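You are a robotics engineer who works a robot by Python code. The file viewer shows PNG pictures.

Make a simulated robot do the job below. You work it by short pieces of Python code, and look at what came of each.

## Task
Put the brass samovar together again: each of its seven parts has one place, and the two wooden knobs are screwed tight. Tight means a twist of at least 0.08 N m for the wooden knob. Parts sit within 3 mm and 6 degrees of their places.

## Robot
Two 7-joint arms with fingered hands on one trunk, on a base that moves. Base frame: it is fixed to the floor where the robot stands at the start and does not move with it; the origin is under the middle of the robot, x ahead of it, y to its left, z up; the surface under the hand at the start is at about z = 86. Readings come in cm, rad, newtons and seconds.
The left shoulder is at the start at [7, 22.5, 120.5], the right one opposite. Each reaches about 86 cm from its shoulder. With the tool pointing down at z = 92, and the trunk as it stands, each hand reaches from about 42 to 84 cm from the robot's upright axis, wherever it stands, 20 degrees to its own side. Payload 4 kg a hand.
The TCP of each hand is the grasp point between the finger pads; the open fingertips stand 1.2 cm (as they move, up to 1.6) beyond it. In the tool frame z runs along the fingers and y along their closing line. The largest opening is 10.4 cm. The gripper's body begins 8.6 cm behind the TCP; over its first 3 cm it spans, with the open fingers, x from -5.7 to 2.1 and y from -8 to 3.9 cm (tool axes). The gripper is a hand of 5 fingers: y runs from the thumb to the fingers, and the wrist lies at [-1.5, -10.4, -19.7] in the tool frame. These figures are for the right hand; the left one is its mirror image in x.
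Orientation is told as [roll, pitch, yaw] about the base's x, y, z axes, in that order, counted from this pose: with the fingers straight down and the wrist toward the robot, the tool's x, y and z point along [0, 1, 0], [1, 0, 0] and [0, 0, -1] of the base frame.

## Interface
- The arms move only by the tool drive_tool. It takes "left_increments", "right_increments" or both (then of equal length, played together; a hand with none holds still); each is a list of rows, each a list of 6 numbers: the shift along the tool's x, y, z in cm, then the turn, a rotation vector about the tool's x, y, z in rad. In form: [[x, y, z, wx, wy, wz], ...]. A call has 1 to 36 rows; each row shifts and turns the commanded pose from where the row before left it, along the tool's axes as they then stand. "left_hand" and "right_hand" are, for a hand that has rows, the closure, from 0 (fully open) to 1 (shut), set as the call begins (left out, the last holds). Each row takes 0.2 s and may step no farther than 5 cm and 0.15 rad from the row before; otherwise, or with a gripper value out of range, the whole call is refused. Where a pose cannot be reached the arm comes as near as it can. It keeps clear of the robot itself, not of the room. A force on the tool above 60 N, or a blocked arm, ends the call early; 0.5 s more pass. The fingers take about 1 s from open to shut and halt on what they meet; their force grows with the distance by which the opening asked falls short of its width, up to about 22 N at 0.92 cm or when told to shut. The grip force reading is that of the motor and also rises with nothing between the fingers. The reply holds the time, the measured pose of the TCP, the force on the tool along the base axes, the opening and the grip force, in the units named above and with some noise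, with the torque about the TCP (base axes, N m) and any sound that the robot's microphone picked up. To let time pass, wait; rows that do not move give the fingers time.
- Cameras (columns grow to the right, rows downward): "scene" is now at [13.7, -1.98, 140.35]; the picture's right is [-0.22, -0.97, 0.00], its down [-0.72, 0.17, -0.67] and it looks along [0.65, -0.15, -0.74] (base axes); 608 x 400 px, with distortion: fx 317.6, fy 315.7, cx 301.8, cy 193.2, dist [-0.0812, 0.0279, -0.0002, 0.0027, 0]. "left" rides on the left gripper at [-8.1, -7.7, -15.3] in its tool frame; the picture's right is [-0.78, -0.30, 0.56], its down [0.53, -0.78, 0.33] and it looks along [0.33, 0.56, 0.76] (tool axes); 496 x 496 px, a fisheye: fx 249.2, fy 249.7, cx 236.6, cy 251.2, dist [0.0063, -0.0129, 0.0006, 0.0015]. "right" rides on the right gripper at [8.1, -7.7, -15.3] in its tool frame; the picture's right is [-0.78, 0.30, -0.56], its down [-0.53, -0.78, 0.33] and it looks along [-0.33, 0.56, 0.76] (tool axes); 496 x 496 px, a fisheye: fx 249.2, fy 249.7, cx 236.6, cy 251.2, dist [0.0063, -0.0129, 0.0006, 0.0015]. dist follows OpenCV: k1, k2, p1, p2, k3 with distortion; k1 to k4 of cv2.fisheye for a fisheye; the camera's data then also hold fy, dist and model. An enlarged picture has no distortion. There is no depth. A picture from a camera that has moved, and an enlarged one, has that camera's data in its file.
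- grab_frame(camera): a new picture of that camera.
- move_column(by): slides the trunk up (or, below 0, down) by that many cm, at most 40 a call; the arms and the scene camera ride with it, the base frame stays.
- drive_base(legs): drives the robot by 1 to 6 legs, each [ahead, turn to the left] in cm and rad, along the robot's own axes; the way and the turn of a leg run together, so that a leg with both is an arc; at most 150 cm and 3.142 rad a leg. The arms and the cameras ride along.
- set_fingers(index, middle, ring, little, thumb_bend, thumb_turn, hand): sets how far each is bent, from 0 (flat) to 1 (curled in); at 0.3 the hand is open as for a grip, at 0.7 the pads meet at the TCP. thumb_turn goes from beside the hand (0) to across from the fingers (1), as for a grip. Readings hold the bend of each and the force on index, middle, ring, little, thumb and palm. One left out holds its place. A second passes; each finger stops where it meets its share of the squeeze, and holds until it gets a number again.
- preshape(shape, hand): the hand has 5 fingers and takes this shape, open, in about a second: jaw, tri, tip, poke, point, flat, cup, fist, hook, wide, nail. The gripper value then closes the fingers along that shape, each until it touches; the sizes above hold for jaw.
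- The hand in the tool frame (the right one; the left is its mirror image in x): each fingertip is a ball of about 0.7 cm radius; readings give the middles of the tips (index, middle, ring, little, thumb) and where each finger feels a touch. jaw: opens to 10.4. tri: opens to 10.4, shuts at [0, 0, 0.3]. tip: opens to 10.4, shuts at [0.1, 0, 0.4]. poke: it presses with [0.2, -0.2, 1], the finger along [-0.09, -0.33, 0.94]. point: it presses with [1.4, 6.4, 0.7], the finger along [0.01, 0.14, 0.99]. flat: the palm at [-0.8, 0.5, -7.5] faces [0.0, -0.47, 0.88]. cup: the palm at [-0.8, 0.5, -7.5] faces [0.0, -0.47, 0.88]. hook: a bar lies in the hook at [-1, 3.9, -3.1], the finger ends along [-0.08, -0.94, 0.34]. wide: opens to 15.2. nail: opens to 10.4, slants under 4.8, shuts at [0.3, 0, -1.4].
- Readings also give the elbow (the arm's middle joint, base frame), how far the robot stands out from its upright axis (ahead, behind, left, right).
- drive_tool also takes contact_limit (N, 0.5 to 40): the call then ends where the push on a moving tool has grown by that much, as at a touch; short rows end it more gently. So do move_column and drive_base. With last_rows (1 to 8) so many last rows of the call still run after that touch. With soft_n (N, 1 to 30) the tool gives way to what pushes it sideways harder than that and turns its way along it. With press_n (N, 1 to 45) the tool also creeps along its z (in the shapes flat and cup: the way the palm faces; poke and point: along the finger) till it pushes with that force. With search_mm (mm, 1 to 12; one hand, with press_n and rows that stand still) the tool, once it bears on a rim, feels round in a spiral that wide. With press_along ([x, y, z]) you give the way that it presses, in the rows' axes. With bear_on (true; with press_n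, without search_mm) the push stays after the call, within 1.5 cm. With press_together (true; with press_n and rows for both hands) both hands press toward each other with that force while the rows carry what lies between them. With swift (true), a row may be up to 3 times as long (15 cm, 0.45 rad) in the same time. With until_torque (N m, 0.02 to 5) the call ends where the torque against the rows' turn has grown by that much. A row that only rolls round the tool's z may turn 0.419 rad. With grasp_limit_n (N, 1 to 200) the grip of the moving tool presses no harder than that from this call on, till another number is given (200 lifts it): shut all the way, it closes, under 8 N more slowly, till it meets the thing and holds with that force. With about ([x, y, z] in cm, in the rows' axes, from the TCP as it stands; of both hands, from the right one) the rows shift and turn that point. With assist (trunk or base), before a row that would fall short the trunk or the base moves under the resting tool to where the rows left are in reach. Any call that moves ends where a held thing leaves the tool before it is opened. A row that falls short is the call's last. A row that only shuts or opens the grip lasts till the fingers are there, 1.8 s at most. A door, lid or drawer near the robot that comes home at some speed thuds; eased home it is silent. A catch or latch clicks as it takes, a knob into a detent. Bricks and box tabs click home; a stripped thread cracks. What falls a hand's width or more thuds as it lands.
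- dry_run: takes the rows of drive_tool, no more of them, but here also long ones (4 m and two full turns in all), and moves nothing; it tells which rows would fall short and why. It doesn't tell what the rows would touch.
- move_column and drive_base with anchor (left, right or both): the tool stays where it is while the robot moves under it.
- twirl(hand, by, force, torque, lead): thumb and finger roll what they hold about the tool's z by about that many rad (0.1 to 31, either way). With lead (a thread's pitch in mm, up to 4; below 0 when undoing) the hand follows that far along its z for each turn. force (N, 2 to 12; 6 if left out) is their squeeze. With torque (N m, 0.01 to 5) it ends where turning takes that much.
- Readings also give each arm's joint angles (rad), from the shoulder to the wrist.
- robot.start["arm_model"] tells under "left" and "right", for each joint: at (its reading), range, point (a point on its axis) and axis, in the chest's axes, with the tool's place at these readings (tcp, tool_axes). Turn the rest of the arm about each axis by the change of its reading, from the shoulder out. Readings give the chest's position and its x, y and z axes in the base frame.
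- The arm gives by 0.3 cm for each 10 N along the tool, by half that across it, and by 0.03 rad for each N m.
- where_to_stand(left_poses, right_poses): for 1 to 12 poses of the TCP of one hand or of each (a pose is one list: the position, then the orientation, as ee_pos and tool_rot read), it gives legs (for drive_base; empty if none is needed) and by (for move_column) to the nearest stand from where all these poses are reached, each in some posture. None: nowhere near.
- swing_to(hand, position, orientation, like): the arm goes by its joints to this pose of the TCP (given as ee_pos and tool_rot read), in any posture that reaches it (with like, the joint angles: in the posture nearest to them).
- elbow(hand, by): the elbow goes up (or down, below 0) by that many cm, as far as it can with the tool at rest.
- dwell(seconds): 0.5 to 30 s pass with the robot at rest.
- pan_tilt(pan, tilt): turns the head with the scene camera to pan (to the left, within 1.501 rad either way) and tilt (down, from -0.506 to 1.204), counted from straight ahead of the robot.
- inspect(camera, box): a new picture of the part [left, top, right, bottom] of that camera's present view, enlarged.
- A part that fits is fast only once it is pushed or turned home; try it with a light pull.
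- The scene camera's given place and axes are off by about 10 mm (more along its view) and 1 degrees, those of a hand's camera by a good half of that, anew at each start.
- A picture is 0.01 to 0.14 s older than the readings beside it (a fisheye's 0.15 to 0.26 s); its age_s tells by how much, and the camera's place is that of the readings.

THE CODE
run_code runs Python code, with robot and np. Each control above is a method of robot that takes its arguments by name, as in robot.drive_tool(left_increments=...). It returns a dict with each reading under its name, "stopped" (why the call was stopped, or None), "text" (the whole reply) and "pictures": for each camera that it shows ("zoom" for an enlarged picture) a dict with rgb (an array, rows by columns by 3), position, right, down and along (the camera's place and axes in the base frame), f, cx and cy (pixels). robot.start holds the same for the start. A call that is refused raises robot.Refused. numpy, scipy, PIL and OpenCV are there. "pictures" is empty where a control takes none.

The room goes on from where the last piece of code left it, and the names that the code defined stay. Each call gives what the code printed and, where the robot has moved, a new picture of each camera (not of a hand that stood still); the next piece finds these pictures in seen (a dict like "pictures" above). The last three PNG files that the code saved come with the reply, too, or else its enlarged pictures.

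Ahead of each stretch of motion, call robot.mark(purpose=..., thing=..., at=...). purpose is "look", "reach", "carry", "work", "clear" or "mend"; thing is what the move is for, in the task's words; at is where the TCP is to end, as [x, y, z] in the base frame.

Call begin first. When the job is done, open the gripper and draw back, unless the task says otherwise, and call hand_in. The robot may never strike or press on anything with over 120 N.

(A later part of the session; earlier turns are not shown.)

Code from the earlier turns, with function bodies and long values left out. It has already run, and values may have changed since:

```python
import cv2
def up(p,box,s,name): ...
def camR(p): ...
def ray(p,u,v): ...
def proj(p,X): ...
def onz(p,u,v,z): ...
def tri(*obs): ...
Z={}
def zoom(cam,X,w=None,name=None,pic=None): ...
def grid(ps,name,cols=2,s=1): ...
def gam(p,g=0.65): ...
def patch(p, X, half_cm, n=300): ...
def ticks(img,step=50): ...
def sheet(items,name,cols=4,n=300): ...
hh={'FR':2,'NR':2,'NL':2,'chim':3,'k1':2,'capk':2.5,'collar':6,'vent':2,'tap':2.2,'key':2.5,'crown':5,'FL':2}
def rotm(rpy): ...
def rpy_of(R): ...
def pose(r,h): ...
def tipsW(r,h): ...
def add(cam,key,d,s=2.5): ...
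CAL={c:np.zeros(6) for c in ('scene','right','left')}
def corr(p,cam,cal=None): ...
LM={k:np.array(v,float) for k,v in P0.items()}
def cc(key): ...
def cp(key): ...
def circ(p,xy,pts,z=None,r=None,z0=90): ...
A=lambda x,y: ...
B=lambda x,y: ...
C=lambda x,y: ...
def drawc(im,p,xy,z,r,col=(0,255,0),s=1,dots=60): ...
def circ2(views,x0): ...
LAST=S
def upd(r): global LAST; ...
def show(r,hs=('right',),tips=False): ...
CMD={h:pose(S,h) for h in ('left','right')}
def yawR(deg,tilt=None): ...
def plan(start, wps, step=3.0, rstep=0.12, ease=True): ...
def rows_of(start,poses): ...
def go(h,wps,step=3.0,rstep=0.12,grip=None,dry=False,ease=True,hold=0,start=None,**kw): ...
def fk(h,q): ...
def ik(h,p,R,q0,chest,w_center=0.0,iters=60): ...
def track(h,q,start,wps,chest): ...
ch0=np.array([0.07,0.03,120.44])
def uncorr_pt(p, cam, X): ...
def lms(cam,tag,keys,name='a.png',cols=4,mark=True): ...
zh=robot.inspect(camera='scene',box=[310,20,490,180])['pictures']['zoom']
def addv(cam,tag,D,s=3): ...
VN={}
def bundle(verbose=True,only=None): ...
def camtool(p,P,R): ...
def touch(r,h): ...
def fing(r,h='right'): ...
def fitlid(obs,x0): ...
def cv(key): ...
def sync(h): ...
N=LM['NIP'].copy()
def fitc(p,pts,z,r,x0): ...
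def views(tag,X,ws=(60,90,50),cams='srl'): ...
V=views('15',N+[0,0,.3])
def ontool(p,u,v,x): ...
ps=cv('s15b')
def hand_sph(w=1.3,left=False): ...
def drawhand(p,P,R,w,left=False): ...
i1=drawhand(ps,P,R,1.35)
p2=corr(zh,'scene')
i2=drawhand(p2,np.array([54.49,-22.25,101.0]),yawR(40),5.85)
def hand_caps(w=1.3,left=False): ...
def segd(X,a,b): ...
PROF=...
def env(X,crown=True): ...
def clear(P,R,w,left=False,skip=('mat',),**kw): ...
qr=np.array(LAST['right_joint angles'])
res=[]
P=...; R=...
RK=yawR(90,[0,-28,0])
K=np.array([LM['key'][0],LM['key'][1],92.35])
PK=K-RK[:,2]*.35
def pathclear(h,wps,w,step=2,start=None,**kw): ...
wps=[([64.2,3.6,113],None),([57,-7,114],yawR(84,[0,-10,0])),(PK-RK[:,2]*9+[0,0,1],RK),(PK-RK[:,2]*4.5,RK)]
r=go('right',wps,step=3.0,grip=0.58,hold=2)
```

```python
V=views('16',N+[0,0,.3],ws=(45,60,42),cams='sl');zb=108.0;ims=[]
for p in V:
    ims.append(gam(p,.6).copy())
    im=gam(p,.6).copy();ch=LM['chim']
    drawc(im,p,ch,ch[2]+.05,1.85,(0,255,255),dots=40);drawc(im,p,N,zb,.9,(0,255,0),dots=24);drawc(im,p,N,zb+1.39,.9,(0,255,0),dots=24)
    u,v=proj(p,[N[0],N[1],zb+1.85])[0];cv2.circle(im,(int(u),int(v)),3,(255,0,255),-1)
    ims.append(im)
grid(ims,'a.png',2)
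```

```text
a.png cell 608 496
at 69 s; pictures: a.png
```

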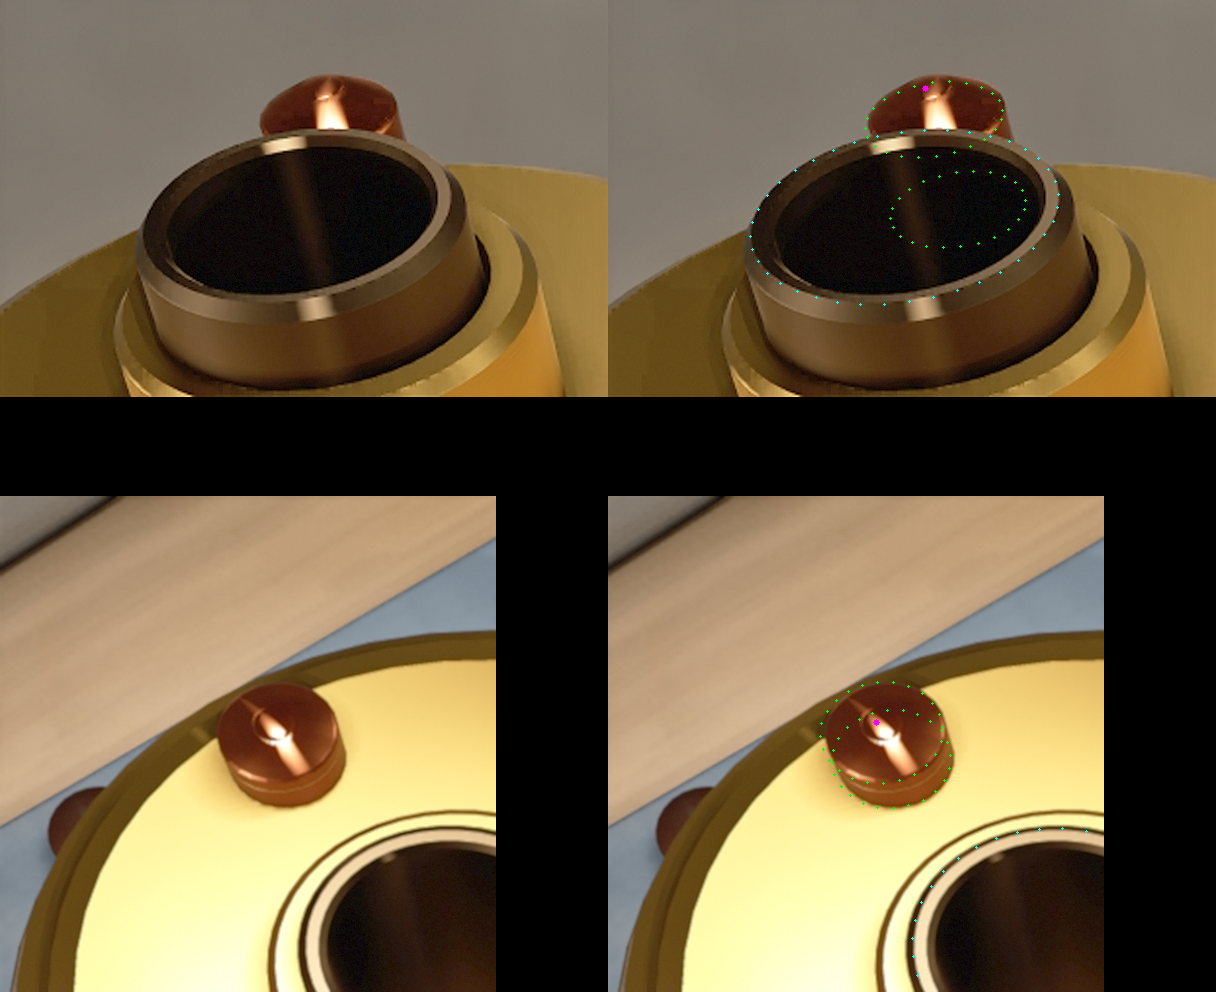

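```python
p1=zoom('right',[61,3.8,108.5],70,'r16');p2=zoom('right',K-[0,0,.8],80,'r16b');p3=zoom('left',K,50,'l16b')
i2=gam(p2,.6).copy();pc=cv('r16b')
for dy in (-1.41,1.41):
    for z in (93.07,91.57):
        u,v=proj(pc,[K[0]-.28,K[1]+dy,z])[0];cv2.circle(i2,(int(u),int(v)),2,(0,255,0),-1)
grid([gam(p1,.6),i2,gam(p3,.6)],'a.png',2,1.3)
```

```text
a.png cell 496 496
at 69 s; pictures: a.png
```

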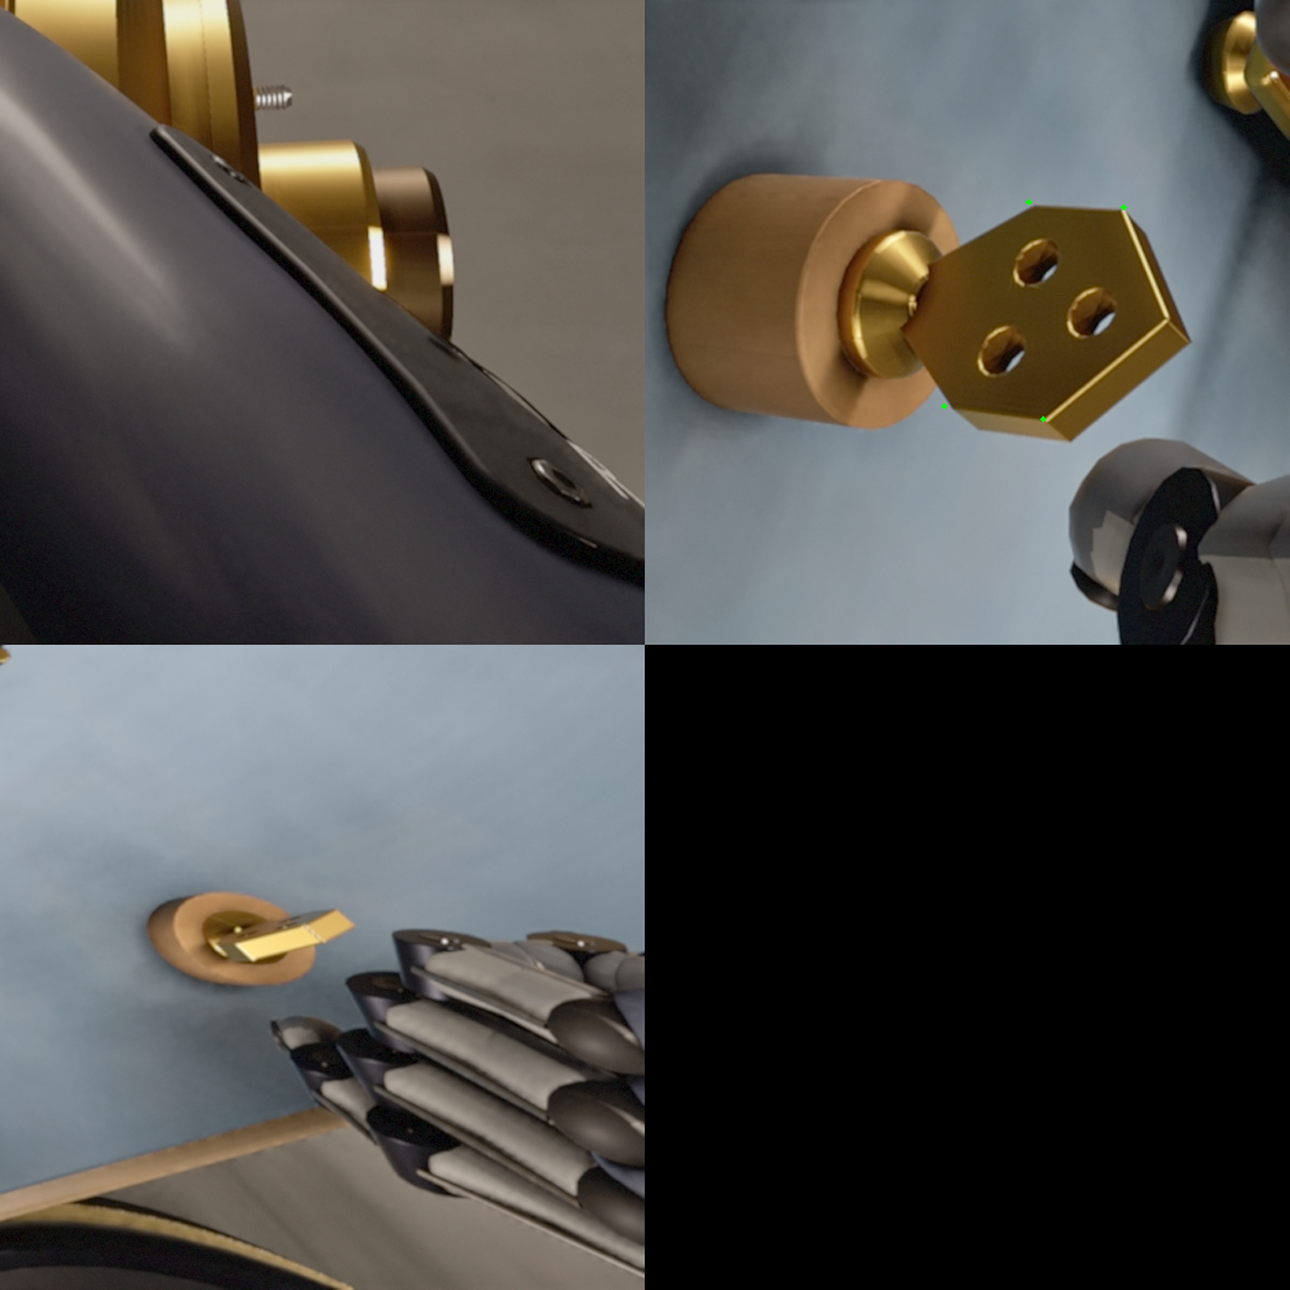

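```python
PK=K-RK@[-.04,0,.36]
r=go('right',[(PK,RK)],step=1.5,hold=3);show(r);fing(r);print(tipsW(r,'right')[[0,4]],K)
p2=zoom('right',K,80,'r17');p3=zoom('left',K,42,'l17');p1=zoom('scene',K,60,'s17')
ims=[]
for k in ('s17','r17','l17'):
    p=cv(k);im=gam(p,.6).copy()
    for t in (K+[0,2.88,0],K-[0,2.88,0]):
        a=np.random.randn(400,3);a/=np.linalg.norm(a,axis=1)[:,None]
        hull=cv2.convexHull(proj(p,t+.7*a).astype(np.int32));cv2.polylines(im,[hull],True,(0,255,0),1)
    for dy in (-1.41,1.41):
        u,v=proj(p,[K[0]-.28,K[1]+dy,93.07])[0];cv2.circle(im,(int(u),int(v)),2,(255,0,0),-1)
    ims.append(im)
grid(ims,'a.png',2)
```

```text
stopped: None t 70.4
right pos [46.36, -10.36, 92.56] rot [-0.489, -0.005, 1.577] F [0.3, 0.0, 0.1] M [0.02, -0.01, -0.01] open 4.21 ff [0.0, 0.0, 0.0, 0.0, 0.1, 0.0]
  | left_mean force: [0.14, 0.03, -0.29]
  | right_mean force: [-0.12, -0.53, 0.08]
  | right joints allow a turn about the tool's z of: [2.618, -4.014]
   tips [[-0.06, 2.86, 0.4], [-0.9, -0.41, -4.77], [-0.04, -2.91, 0.32]] ff [0.0, 0.0, 0.0, 0.0, 0.1, 0.0] touch None meanF [-0.12, -0.53, 0.08] M [0.02, -0.01, -0.01]
[[ 46.58  -7.5   92.25]
 [ 46.56 -13.27  92.28]] [ 46.52 -10.24  92.35]
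a.png cell 608 496
at 70 s; pictures: scene, right, a.png
```

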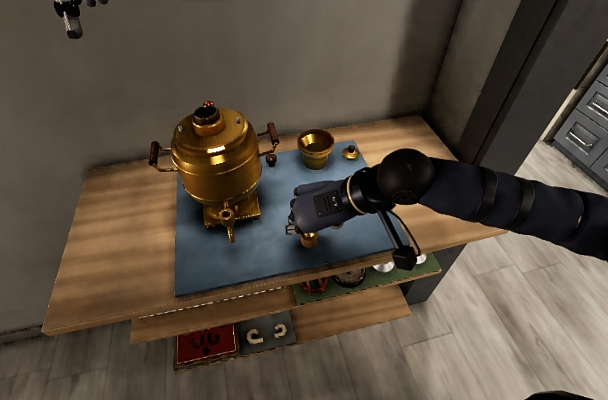

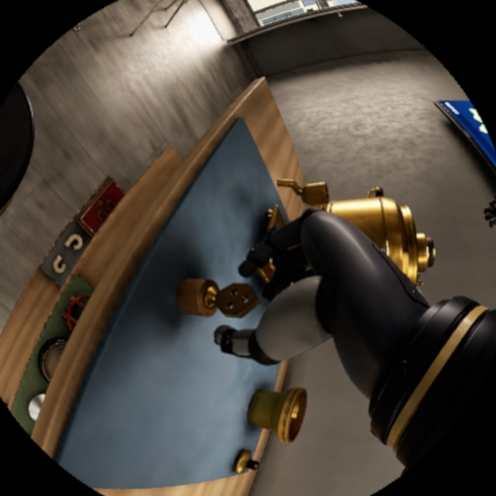

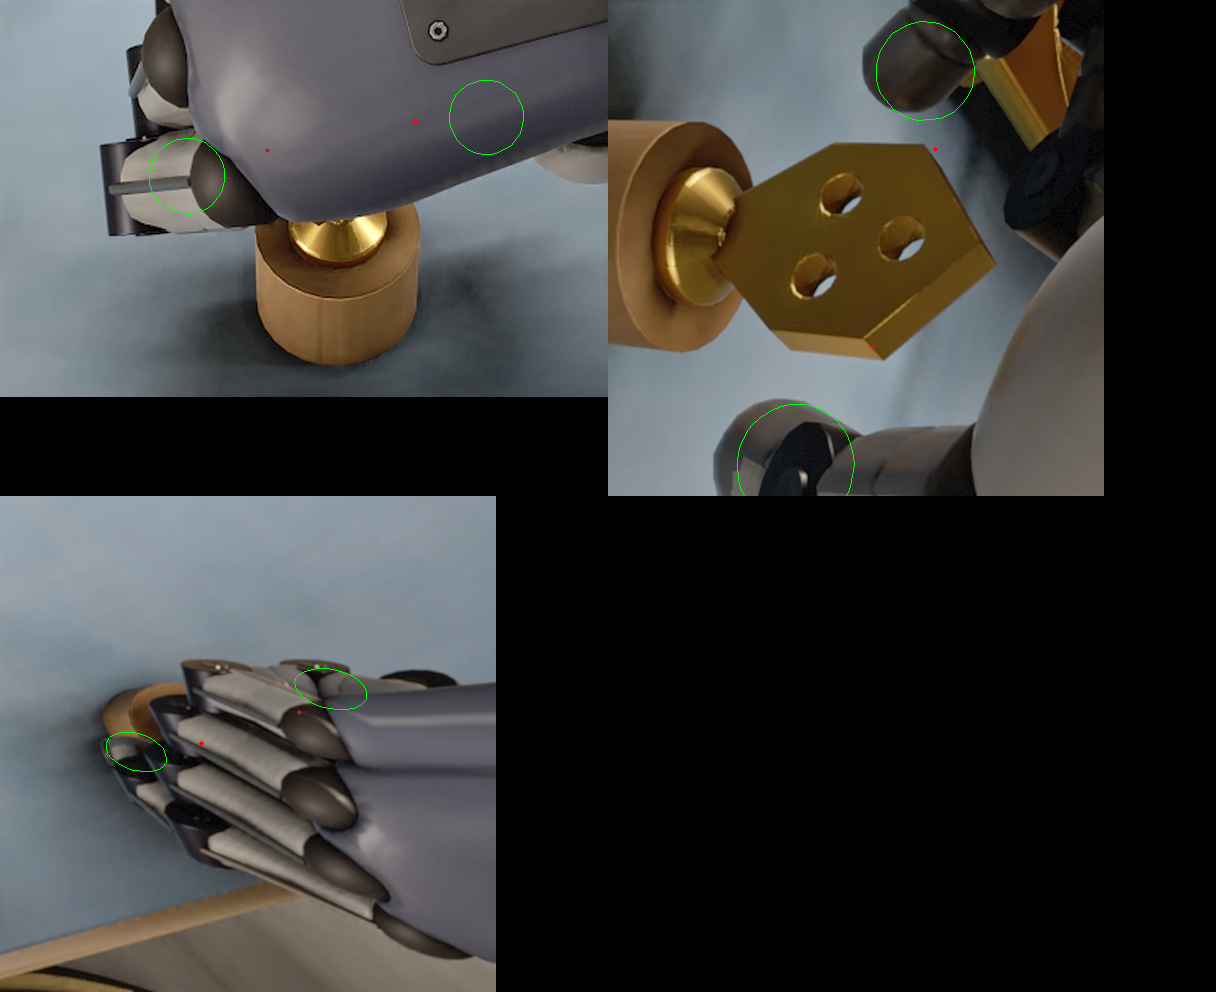

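```python
PK2=CMD['right'][0]+[-0.02,0.08,0.05]
r=go('right',[(PK2,None)],grip=1.0,grasp_limit_n=6,hold=3);show(r);fing(r)
p2=zoom('right',K,80,'r18')
grid([gam(p2,.6)],'a.png',1)
```

```text
stopped: None t 72.3
right pos [46.25, -10.24, 92.69] rot [-0.489, -0.005, 1.577] F [-0.4, -0.5, -0.5] M [0.03, 0.01, -0.04] open 2.06 ff [7.0, 0.1, 0.0, 0.0, 7.0, 0.0]
  | left_mean force: [0.03, 0.02, -0.17]
  | right_mean force: [0.2, 0.15, 0.18]
  | right_touch: [[0.04, 1.43, 0.4], -, -, -, [0.05, -1.38, 0.26]]
  | right joints allow a turn about the tool's z of: [2.618, -4.014]
   tips [[0.02, 1.82, 0.38], [-0.85, -0.37, -5.54], [0.04, -2.01, 0.31]] ff [7.0, 0.1, 0.0, 0.0, 7.0, 0.0] touch [[0.04, 1.43, 0.4], None, None, None, [0.05, -1.38, 0.26]] meanF [0.2, 0.15, 0.18] M [0.03, 0.01, -0.04]
a.png cell 496 496
at 72 s; pictures: scene, right, a.png
```

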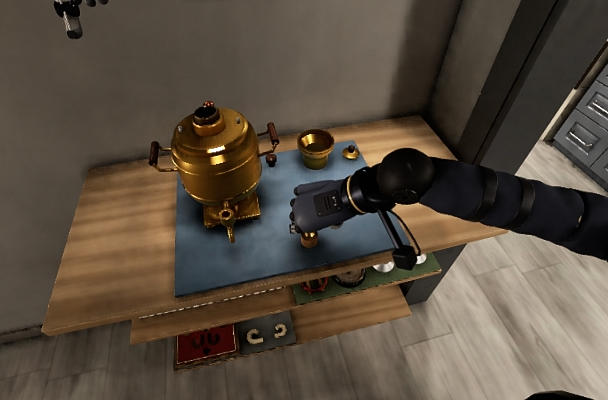

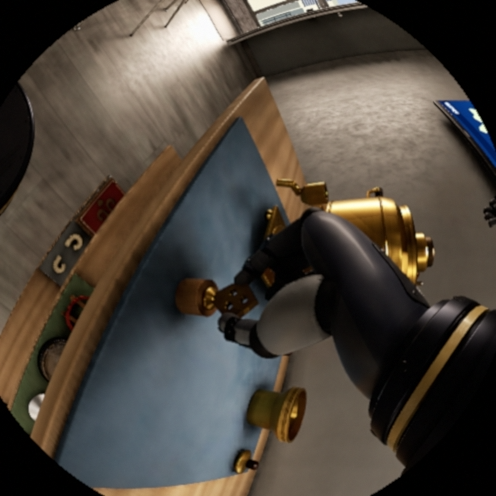

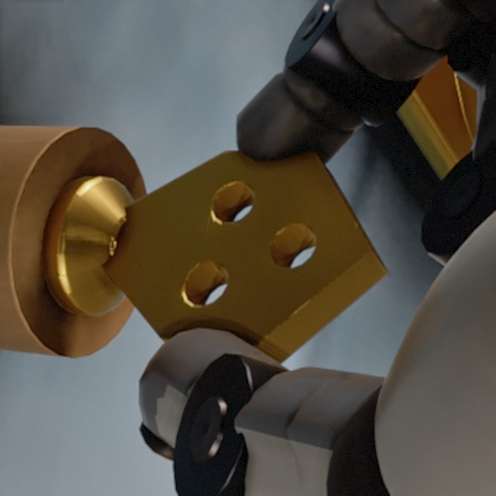

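```python
T_=LM['tap'].copy()
robot.mark(purpose='carry',thing='tap key',at=[float(T_[0]-.2),float(T_[1]),101.1])
r=go('right',[(PK2+[0,0,3.6],None)],step=0.6,hold=2,contact_limit=4);show(r);fing(r)
p2=zoom('right',K+[0,0,1.2],110,'r19');p1=zoom('scene',K-[0,0,1],50,'s19')
grid([gam(p2,.6),gam(p1,.6)],'a.png',2)
```

```text
stopped: None t 74.5
right pos [46.45, -10.23, 96.23] rot [-0.489, -0.005, 1.577] F [0.8, 0.0, -0.7] M [0.0, -0.01, -0.01] open 2.06 ff [7.0, 0.0, 0.0, 0.0, 7.0, 0.0]
  | left_mean force: [0.2, 0.41, 0.01]
  | right_mean force: [-0.14, 0.04, -0.56]
  | right_touch: [[-0.03, 1.42, 0.41], -, -, -, [0.0, -1.37, 0.27]]
  | right joints allow a turn about the tool's z of: [2.618, -4.014]
   tips [[0.02, 1.82, 0.38], [-0.76, -0.31, -5.78], [0.04, -2.01, 0.31]] ff [7.0, 0.0, 0.0, 0.0, 7.0, 0.0] touch [[-0.03, 1.42, 0.41], None, None, None, [0.0, -1.37, 0.27]] meanF [-0.14, 0.04, -0.56] M [0.0, -0.01, -0.01]
a.png cell 608 496
at 75 s; pictures: scene, right, a.png
```

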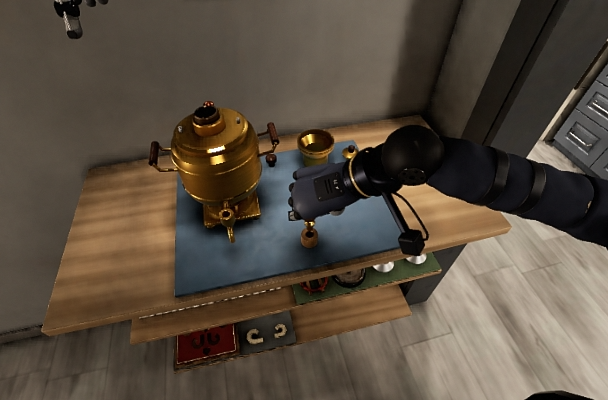

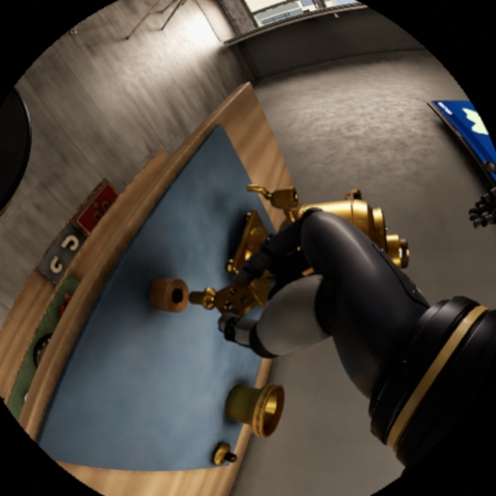

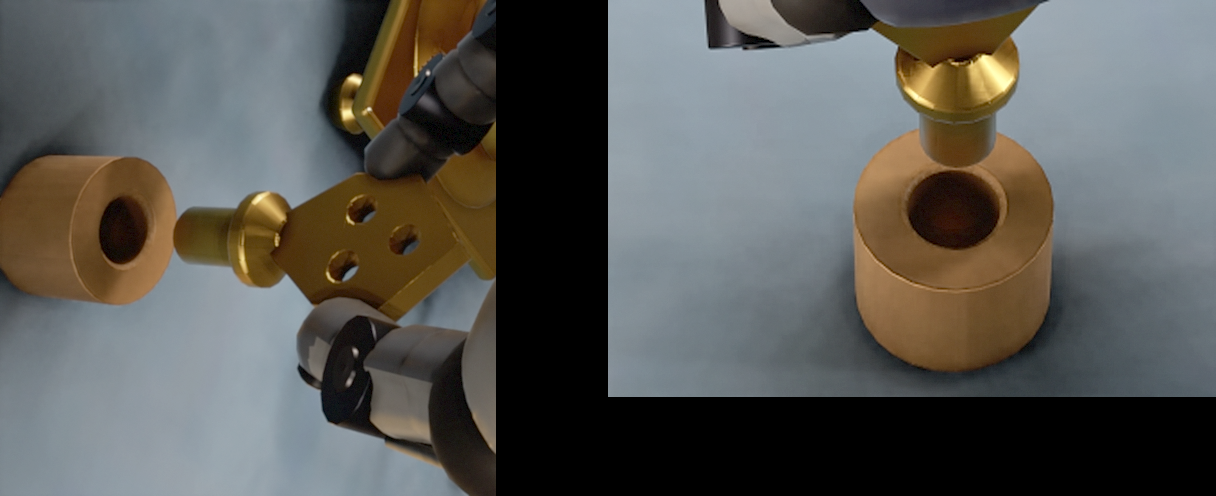

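```python
PH=np.array([T_[0]-0.2,T_[1],103.5])
wps=[([46.6,-6,103],None),([47.5,1.5,104.6],None),(PH,None)]
print(pathclear('right',wps,1.95))
r=go('right',wps,step=2.0,hold=3);show(r);fing(r)
def keyviews(tag,zb):
    V=views(tag,T_+[0,0,1],ws=(45,80,42));ims=[]
    for p in V:
        im=gam(p,.6).copy()
        drawc(im,p,T_,T_[2],1.18,(0,255,255),dots=30);drawc(im,p,T_,zb,.55,(0,255,0),dots=16);drawc(im,p,T_,zb+1.7+.3,.94,(255,0,0),dots=24)
        ims.append(im)
    grid(ims,'a.png',2);return V
V=keyviews('20',r['right_ee_pos'][2]-(92.69-89.65)-1.7)
```

```text
{}
stopped: None t 77.6
right pos [47.98, 3.74, 103.35] rot [-0.489, -0.005, 1.577] F [-0.7, -0.7, -0.6] M [0.01, 0.0, 0.01] open 2.06 ff [7.0, 0.0, 0.0, 0.1, 6.9, 0.1]
  | left_mean force: [0.15, -0.31, 0.11]
  | right_mean force: [0.4, 0.65, -0.14]
  | right_touch: [[-0.05, 1.49, 0.38], -, -, -, [0.0, -1.36, 0.28]]
  | right joints allow a turn about the tool's z of: [1.92, -3.316]
   tips [[0.02, 1.82, 0.38], [-0.76, -0.31, -5.78], [0.04, -2.01, 0.31]] ff [7.0, 0.0, 0.0, 0.1, 6.9, 0.1] touch [[-0.05, 1.49, 0.38], None, None, None, [0.0, -1.36, 0.28]] meanF [0.4, 0.65, -0.14] M [0.01, 0.0, 0.01]
a.png cell 608 496
at 78 s; pictures: scene, right, a.png
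```

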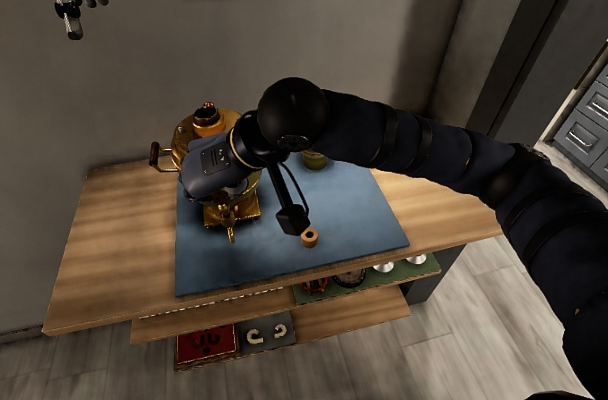

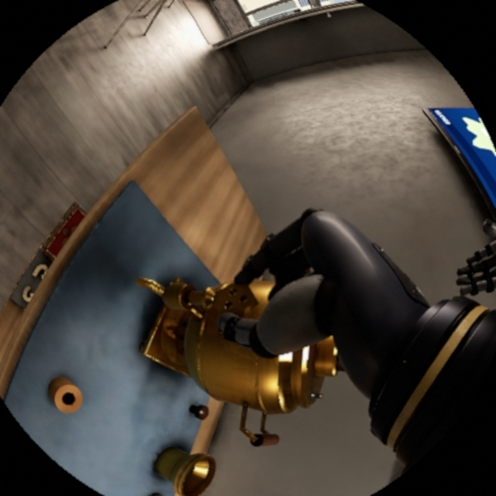

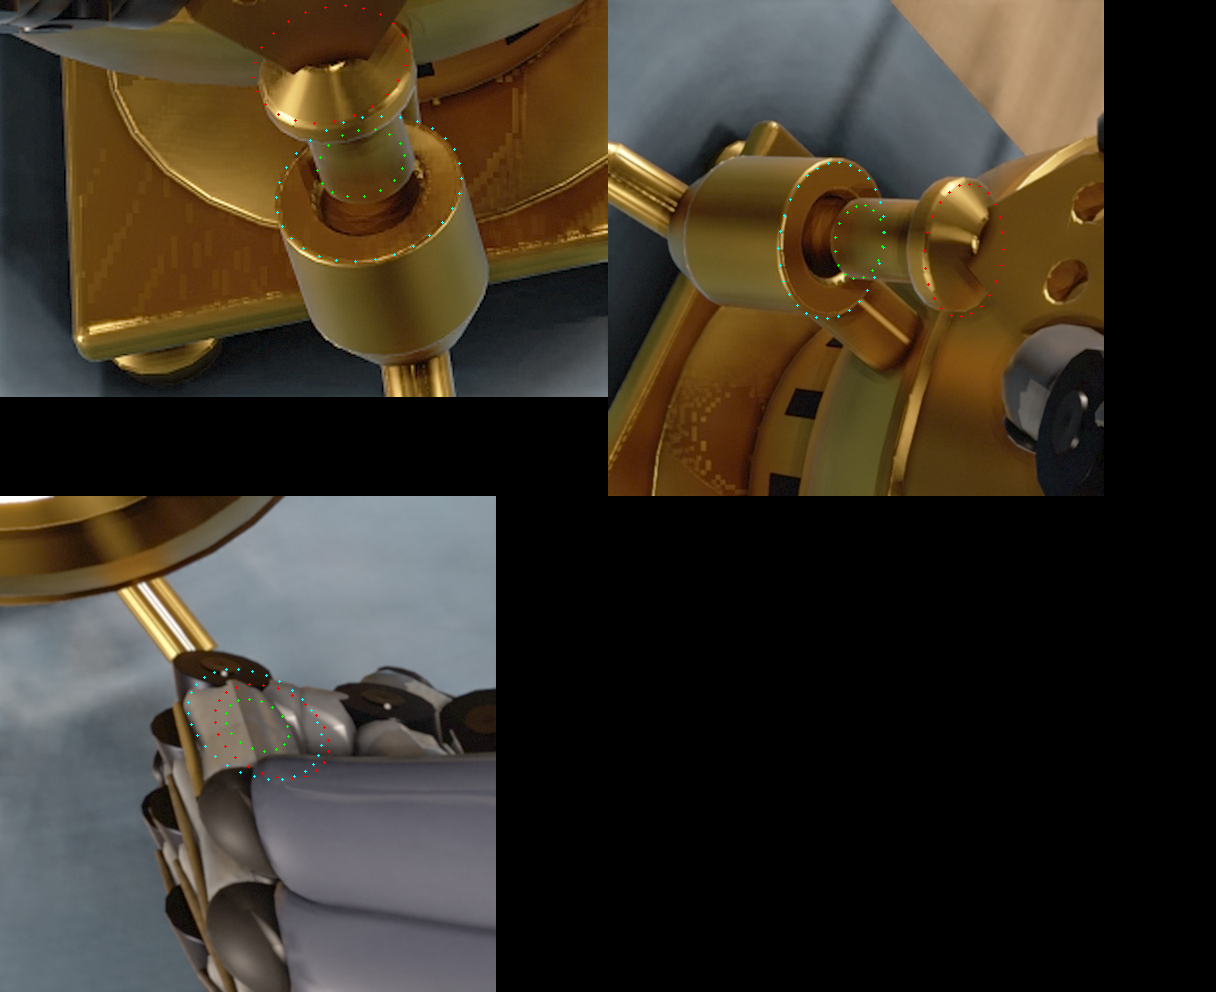

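```python
p0=CMD['right'][0].copy()
r=go('right',[([p0[0]+0.03,p0[1]+0.02,100.7],None)],step=0.22,ease=False,contact_limit=3);show(r);fing(r)
V=keyviews('21',T_[2]-1.7)
```

```text
stopped: stopped in row 13 (right hand): the force on the tool changed by as much as was asked; the commanded pose now lies on the row's line, as far along as the tool got t 80.8
right pos [47.94, 3.81, 101.06] rot [-0.489, -0.007, 1.577] F [0.0, 1.9, -0.5] M [0.02, -0.01, 0.01] open 2.05 ff [8.1, 0.0, 0.0, 0.0, 6.5, 0.0]
  | right_touch: [[0.0, 1.41, 0.4], -, -, -, [0.01, -1.37, 0.25]]
  | right joints allow a turn about the tool's z of: [2.094, -3.316]
  | heard: snap
  | stopped in row 13 (right hand): the force on the tool changed by as much as was asked; the commanded pose now lies on the row's line, as far along as the tool got
   tips [[0.04, 1.91, 0.38], [-0.76, -0.31, -5.78], [-0.05, -1.87, 0.38]] ff [8.1, 0.0, 0.0, 0.0, 6.5, 0.0] touch [[0.0, 1.41, 0.4], None, None, None, [0.01, -1.37, 0.25]] meanF None M [0.02, -0.01, 0.01]
a.png cell 608 496
at 81 s; pictures: scene, right, a.png
```

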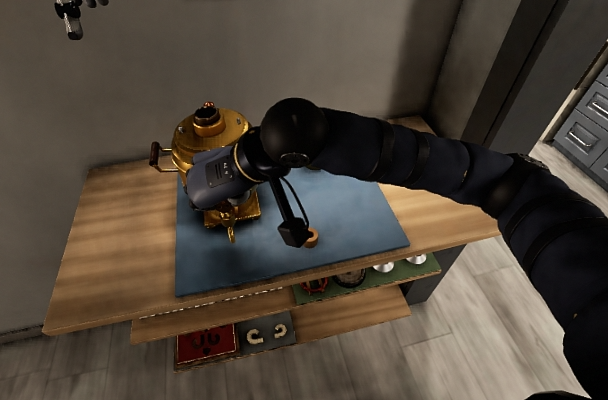

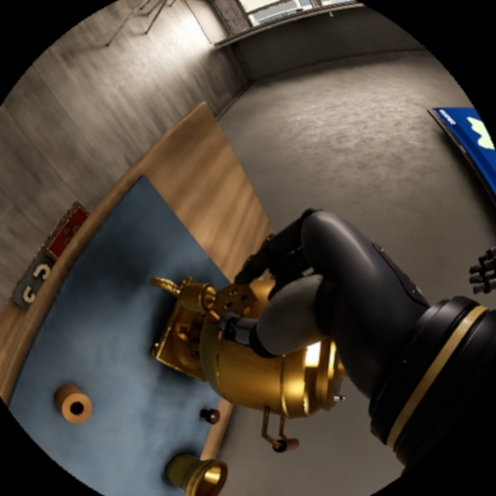

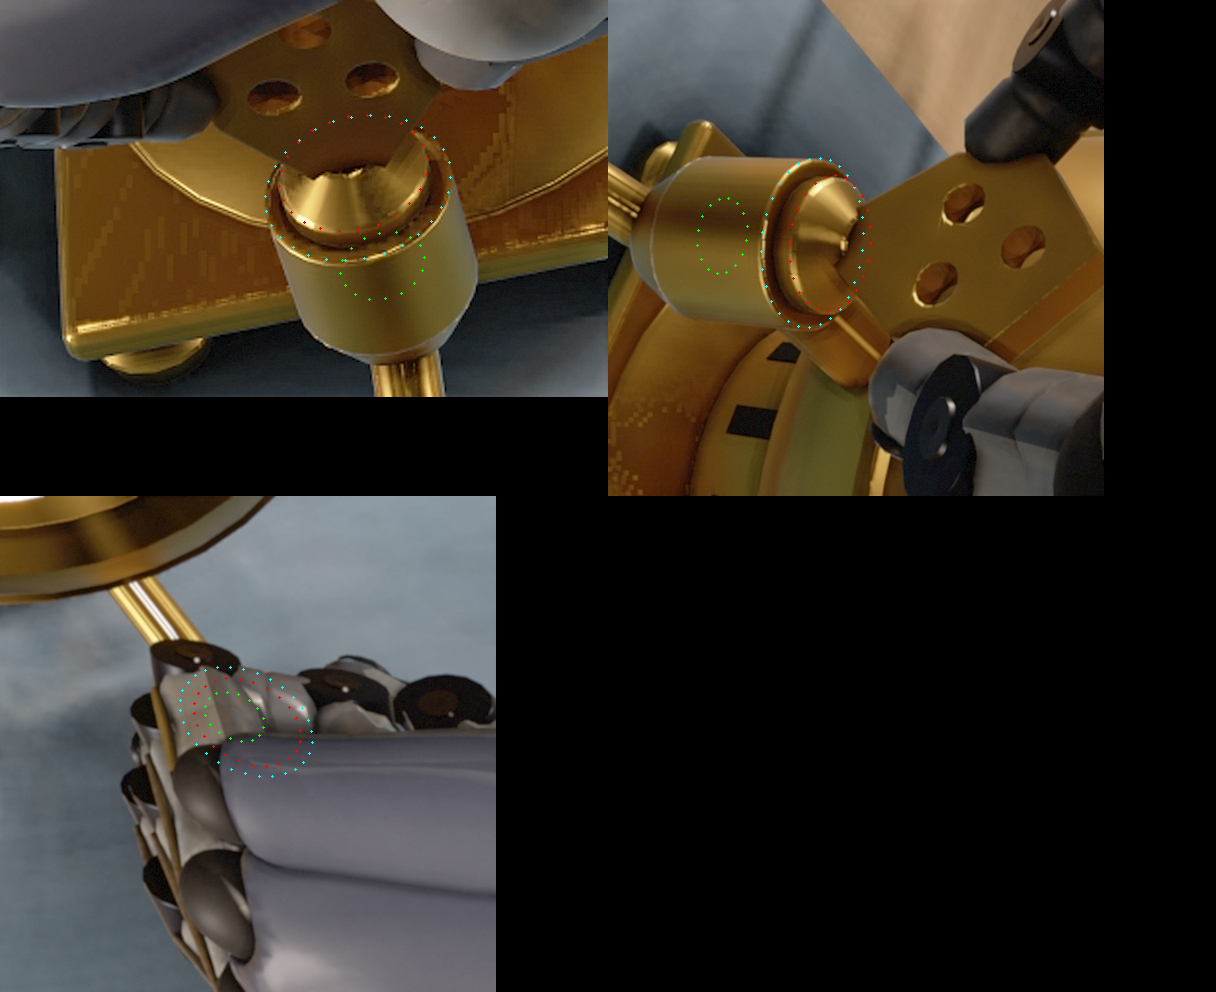

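```python
robot.mark(purpose='work',thing='tap key',at=[47.95,3.8,101.2])
p0=np.array([47.98,3.79,101.06]);CMD['right']=(p0,RK)
r=go('right',[(p0+[0,0,.45],None)],step=0.09,ease=False,contact_limit=2,hold=2);show(r);fing(r)
V=keyviews('22',T_[2]-1.7)
```

```text
stopped: stopped in row 3 (right hand): the force on the tool changed by as much as was asked; the commanded pose now lies on the row's line, as far along as the tool got t 82.0
right pos [47.96, 3.79, 101.1] rot [-0.488, -0.004, 1.577] F [1.0, 2.2, -0.5] M [0.03, 0.02, 0.02] open 2.04 ff [7.9, 0.1, 0.0, 0.1, 5.5, 0.0]
  | right_touch: [[-0.01, 1.41, 0.52], -, -, -, [-0.02, -1.42, 0.27]]
  | right joints allow a turn about the tool's z of: [1.92, -3.316]
  | stopped in row 3 (right hand): the force on the tool changed by as much as was asked; the commanded pose now lies on the row's line, as far along as the tool got
   tips [[0.01, 1.89, 0.41], [-0.76, -0.31, -5.78], [-0.05, -1.87, 0.38]] ff [7.9, 0.1, 0.0, 0.1, 5.5, 0.0] touch [[-0.01, 1.41, 0.52], None, None, None, [-0.02, -1.42, 0.27]] meanF None M [0.03, 0.02, 0.02]
a.png cell 608 496
at 82 s; pictures: scene, a.png
```

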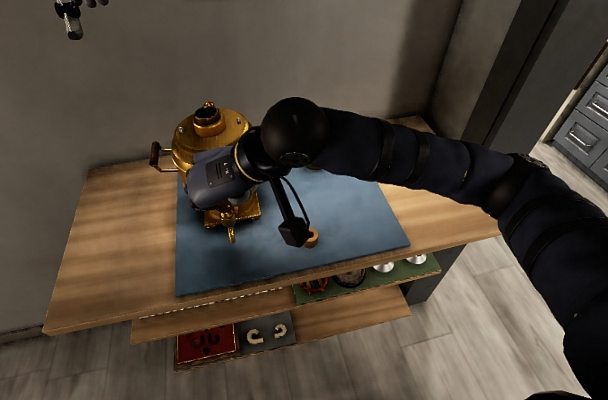

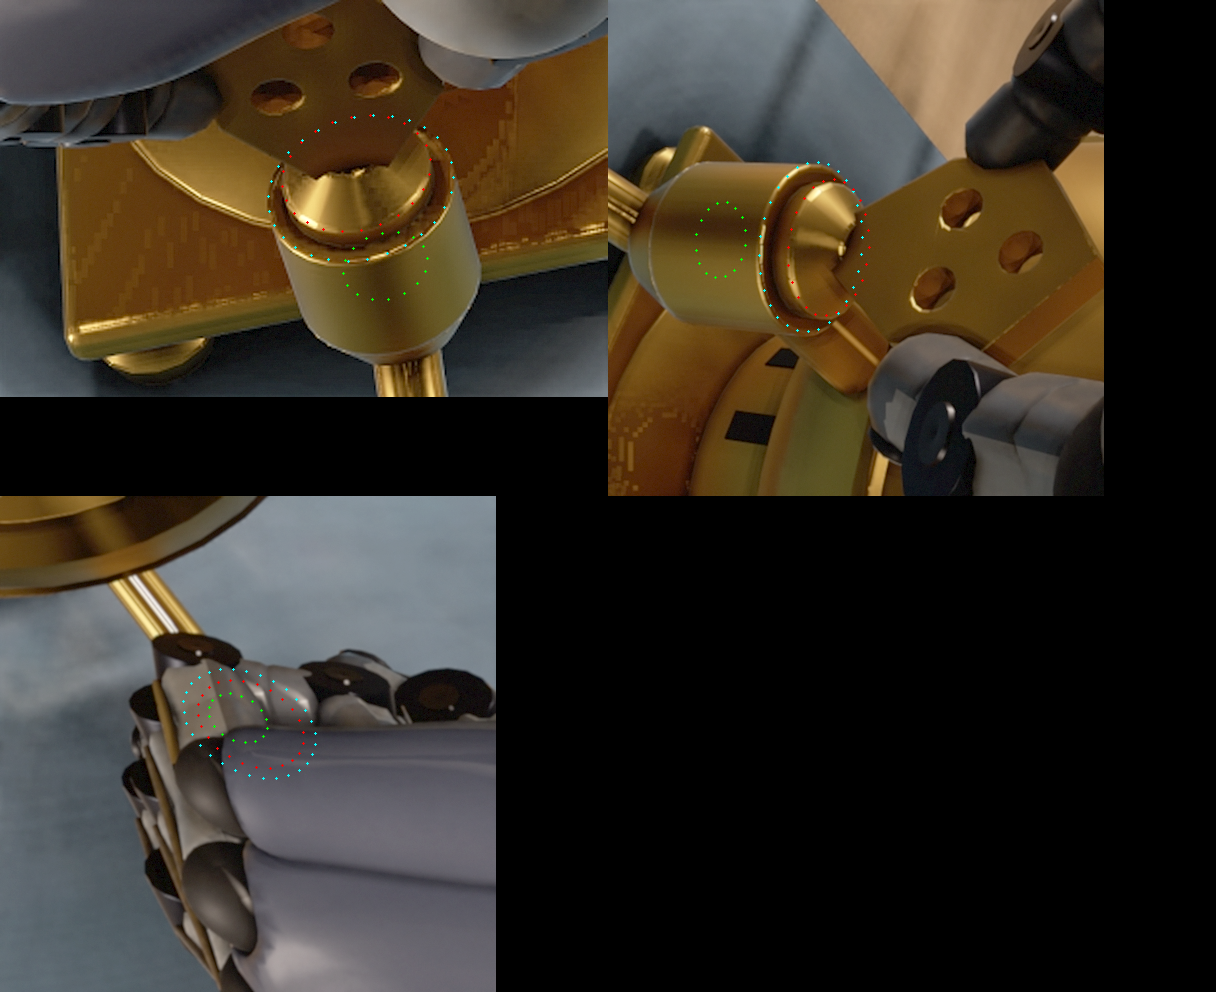

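```python
p=cv('l16');print('k2 from l16',fitc(p,[(48,335),(57,305),(85,291),(55,358)],LM['k1'][2],1.3,[71,7]))
p=corr(Z['l_k2'],'left',{'left':CAL['left']+VN['l0']});print('k2 from l0',fitc(p,[(198,262),(215,226),(250,216),(205,286)],LM['k1'][2],1.3,[71,7]))
def armclear(pts,**kw):
    X=np.array([pts[3]+t*(pts[5]-pts[3]) for t in np.linspace(0,1,25)]);D=env(X,**kw)
    return {k:round(float(d.min()-4.6),1) for k,d in D.items() if d.min()-4.6<6}
ql=np.array(LAST['left_joint angles']);qr=np.array(LAST['right_joint angles'])
for d in (9,11,13):
    ch=ch0+[d,0,0];st=(CMD['left'][0]+[d,0,0],CMD['left'][1])
    for ya,tx in ((-108,0),(-105,-3),(-103,-5)):
        R=yawR(ya,[tx,0,0]);P=np.array([71.2,6.85,89.35])-R[:,2]*.35
        q,e,m,pts=track('left',ql,st,[([68,15,112],yawR(-80)),(P,R)],ch)
        print(d,ya,tx,'err %.1f mg %.2f'%(e,m),q,pts[3],armclear(pts),{k:v[0] for k,v in clear(P,R,2.3,True).items()})
    for ya in (0,-25):
        q2,e,m,pts=track('left',q,(P,R),[([68,15,112],yawR(-80)),([59.4,8.65,112],yawR(ya))],ch);print('   stud',ya,'err %.1f mg %.2f'%(e,m),q2,pts[3])
```

```text
k2 from l16 (array([71.18,  6.8 ]), 0.047)
k2 from l0 (array([71.22,  6.83]), 0.028)
9 -108 0 err 0.0 mg 0.43 [ 1.35  0.25 -1.45  0.74  2.03 -1.38 -1.51] [ 47.73  28.86 113.45] {'hL': 4.4, 'wall': 0.8} {'body': 1.25, 'hL': 1.6, 'wall': 1.26}
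9 -105 -3 err 0.0 mg 0.44 [ 1.32  0.3  -1.41  0.79  2.03 -1.33 -1.48] [ 47.25  30.24 112.73] {'hL': 4.7, 'wall': 1.3} {'body': 1.4, 'hL': 1.46, 'wall': 1.76}
9 -103 -5 err 0.0 mg 0.43 [ 1.3   0.32 -1.38  0.82  2.04 -1.31 -1.46] [ 46.9   31.07 112.22] {'hL': 5.0, 'wall': 1.7} {'body': 1.51, 'hL': 1.45, 'wall': 2.1}
   stud 0 err 0.0 mg 0.47 [ 2.01  0.63 -1.69  2.04  1.31 -1.43  1.44] [ 41.43  40.29 131.99]
   stud -25 err 0.0 mg 0.48 [ 1.91  0.75 -1.6   2.03  1.38 -1.23  0.92] [ 40.13  43.55 128.91]
11 -108 0 err 0.0 mg 0.43 [ 1.33  0.33 -1.46  0.92  2.01 -1.33 -1.42] [ 49.02  31.5  113.18] {'hL': 5.1, 'wall': 0.8} {'body': 1.25, 'hL': 1.6, 'wall': 1.26}
11 -105 -3 err 0.0 mg 0.43 [ 1.3   0.37 -1.42  0.96  2.02 -1.28 -1.4 ] [ 48.46  32.71 112.45] {'hL': 5.4, 'wall': 1.3} {'body': 1.4, 'hL': 1.46, 'wall': 1.76}
11 -103 -5 err 0.0 mg 0.43 [ 1.28  0.4  -1.39  0.98  2.03 -1.26 -1.38] [ 48.07  33.45 111.93] {'hL': 5.6, 'wall': 1.7} {'body': 1.51, 'hL': 1.45, 'wall': 2.1}
   stud 0 err 0.0 mg 0.41 [ 2.03  0.64 -1.69  2.11  1.32 -1.45  1.49] [ 42.98  40.63 132.44]
   stud -25 err 0.0 mg 0.41 [ 1.92  0.77 -1.59  2.1   1.38 -1.25  0.97] [ 41.66  44.05 128.94]
13 -108 0 err 0.0 mg 0.43 [ 1.32  0.4  -1.46  1.06  2.   -1.28 -1.35] [ 50.3   33.6  113.02] {'hL': 5.8, 'wall': 0.8} {'body': 1.25, 'hL': 1.6, 'wall': 1.26}
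13 -105 -3 err 0.0 mg 0.43 [ 1.29  0.44 -1.43  1.1   2.01 -1.24 -1.33] [ 49.67  34.72 112.28] {'hL': 6.0, 'wall': 1.3} {'body': 1.4, 'hL': 1.46, 'wall': 1.76}
13 -103 -5 err 0.0 mg 0.43 [ 1.27  0.46 -1.4   1.12  2.02 -1.21 -1.32] [ 49.23  35.41 111.78] {'wall': 1.7} {'body': 1.51, 'hL': 1.45, 'wall': 2.1}
   stud 0 err 0.0 mg 0.34 [ 2.05  0.65 -1.69  2.17  1.34 -1.47  1.54] [ 44.54  40.88 132.96]
   stud -25 err 0.0 mg 0.35 [ 1.92  0.79 -1.57  2.17  1.38 -1.27  1.02] [ 43.23  44.49 129.01]
at 82 s; pictures: none, as the robot has not moved
```

```python
LM['k2']=np.array([71.2,6.82,LM['k1'][2]])
p0=np.array([47.97,3.79,101.1]);CMD['right']=(p0,RK)
robot.mark(purpose='clear',thing='tap key',at=[45.5,3.5,106])
r=go('right',[(p0,None)],grip=0.55,hold=1);show(r)
wps=[(p0-RK[:,2]*5,None),([45.8,-6,107.5],yawR(86,[0,-15,0])),([49,-16.5,103],yawR(80))]
print(pathclear('right',wps,3))
r=go('right',wps,step=3);show(r)
robot.mark(purpose='reach',thing='wooden knob',at=[69.56,-6.61,89.7])
r=upd(robot.drive_base(legs=[[10,0]]));show(r,('right','left'));print(r['robot x, y, heading'],r['chest position'])
```

```text
stopped: None t 83.7
right pos [47.98, 3.61, 101.02] rot [-0.488, -0.004, 1.577] F [-0.3, 0.3, 0.2] M [0.01, -0.02, 0.01] open 4.69 ff [0.1, 0.1, 0.1, 0.0, 0.0, 0.0]
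  | left_mean force: [0.17, 0.2, -0.03]
  | right_mean force: [-0.14, 0.8, 0.04]
  | right joints allow a turn about the tool's z of: [1.92, -3.316]
{'body': (2.65, [-4.2, 1.0, -4.7], [47.7, 3.8, 101.6])}
stopped: None t 86.6
right pos [49.11, -16.71, 102.83] rot [0.0, 0.001, 1.402] F [0.2, 0.1, -0.8] M [0.01, -0.02, -0.01] open 4.69 ff [0.0, 0.1, 0.0, 0.0, 0.0, 0.0]
  | right joints allow a turn about the tool's z of: [3.665, -2.618]
stopped: None t 88.2
right pos [59.44, -16.51, 102.58] rot [0.007, -0.001, 1.405] F [1.0, 0.0, -0.1] M [0.0, 0.07, 0.02] open 4.69 ff [0.0, 0.1, 0.1, 0.0, 0.0, 0.0]
left pos [69.67, 14.76, 127.15] rot [-0.001, 0.003, 0.004] F [0.2, 0.1, 0.2] M [-0.01, 0.05, 0.02] open 10.37 ff [0.0, 0.1, 0.2, 0.0, 0.0, 0.0]
[10.26, 0.15, 0.002] [10.39, 0.06, 120.56]
at 88 s; pictures: scene, right, left
```

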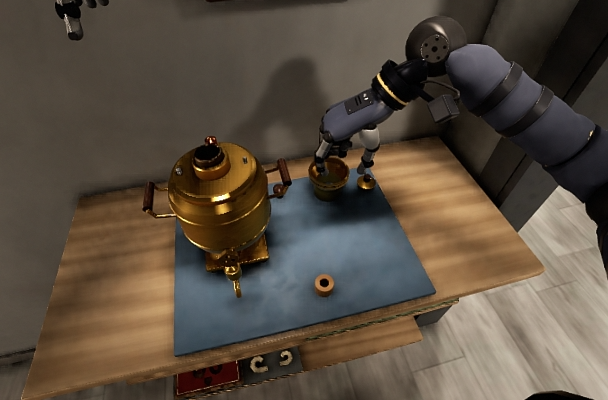

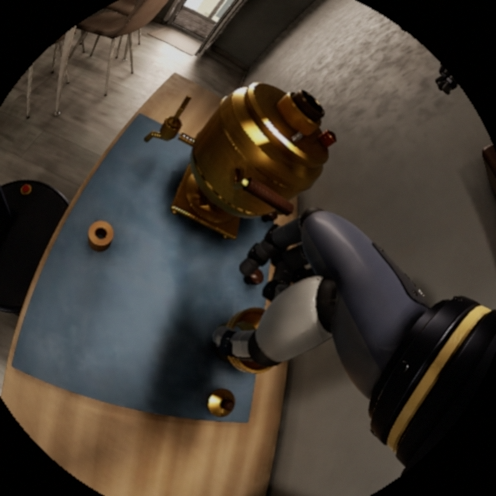

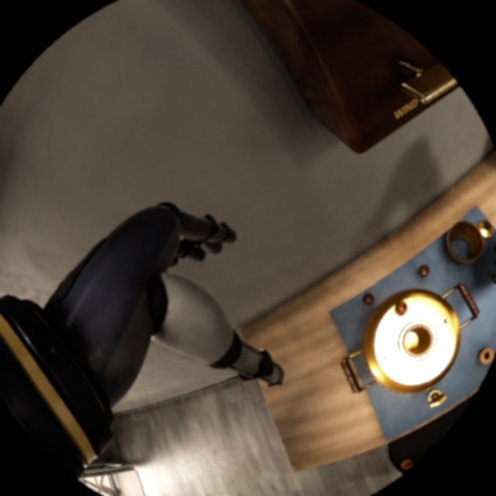

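```python
r=upd(robot.dwell(seconds=0.8));show(r,('right','left'))
hh.update(k1=2,k2=2)
lms('left','l23',['SL','SR','chim','k1','k2','FL','FR','NL'],'a.png')
lms('scene','s23',['SL','SR','chim','k1','capk','NR','NL','FR'],'b.png')
lms('right','r23',['SR','chim','capk','NR','NL','FR','k1'],'c.png')
```

```text
stopped: None t 89.0
right pos [59.13, -16.53, 102.86] rot [0.002, 0.0, 1.405] F [-0.5, -0.1, 0.2] M [0.01, -0.01, 0.0] open 4.69 ff [0.1, 0.0, 0.0, 0.1, 0.1, 0.0]
left pos [69.22, 14.86, 127.49] rot [0.001, -0.002, 0.001] F [0.0, -0.4, -1.0] M [0.0, 0.06, 0.03] open 10.37 ff [0.0, 0.0, 0.0, 0.1, 0.1, 0.0]
  | left_mean force: [0.12, 0.1, -0.03]
  | right_mean force: [0.05, 0.16, 0.24]
a.png cell 300 300
b.png cell 300 300
c.png cell 300 300
at 89 s; pictures: scene, right, left, a.png, b.png, c.png
```

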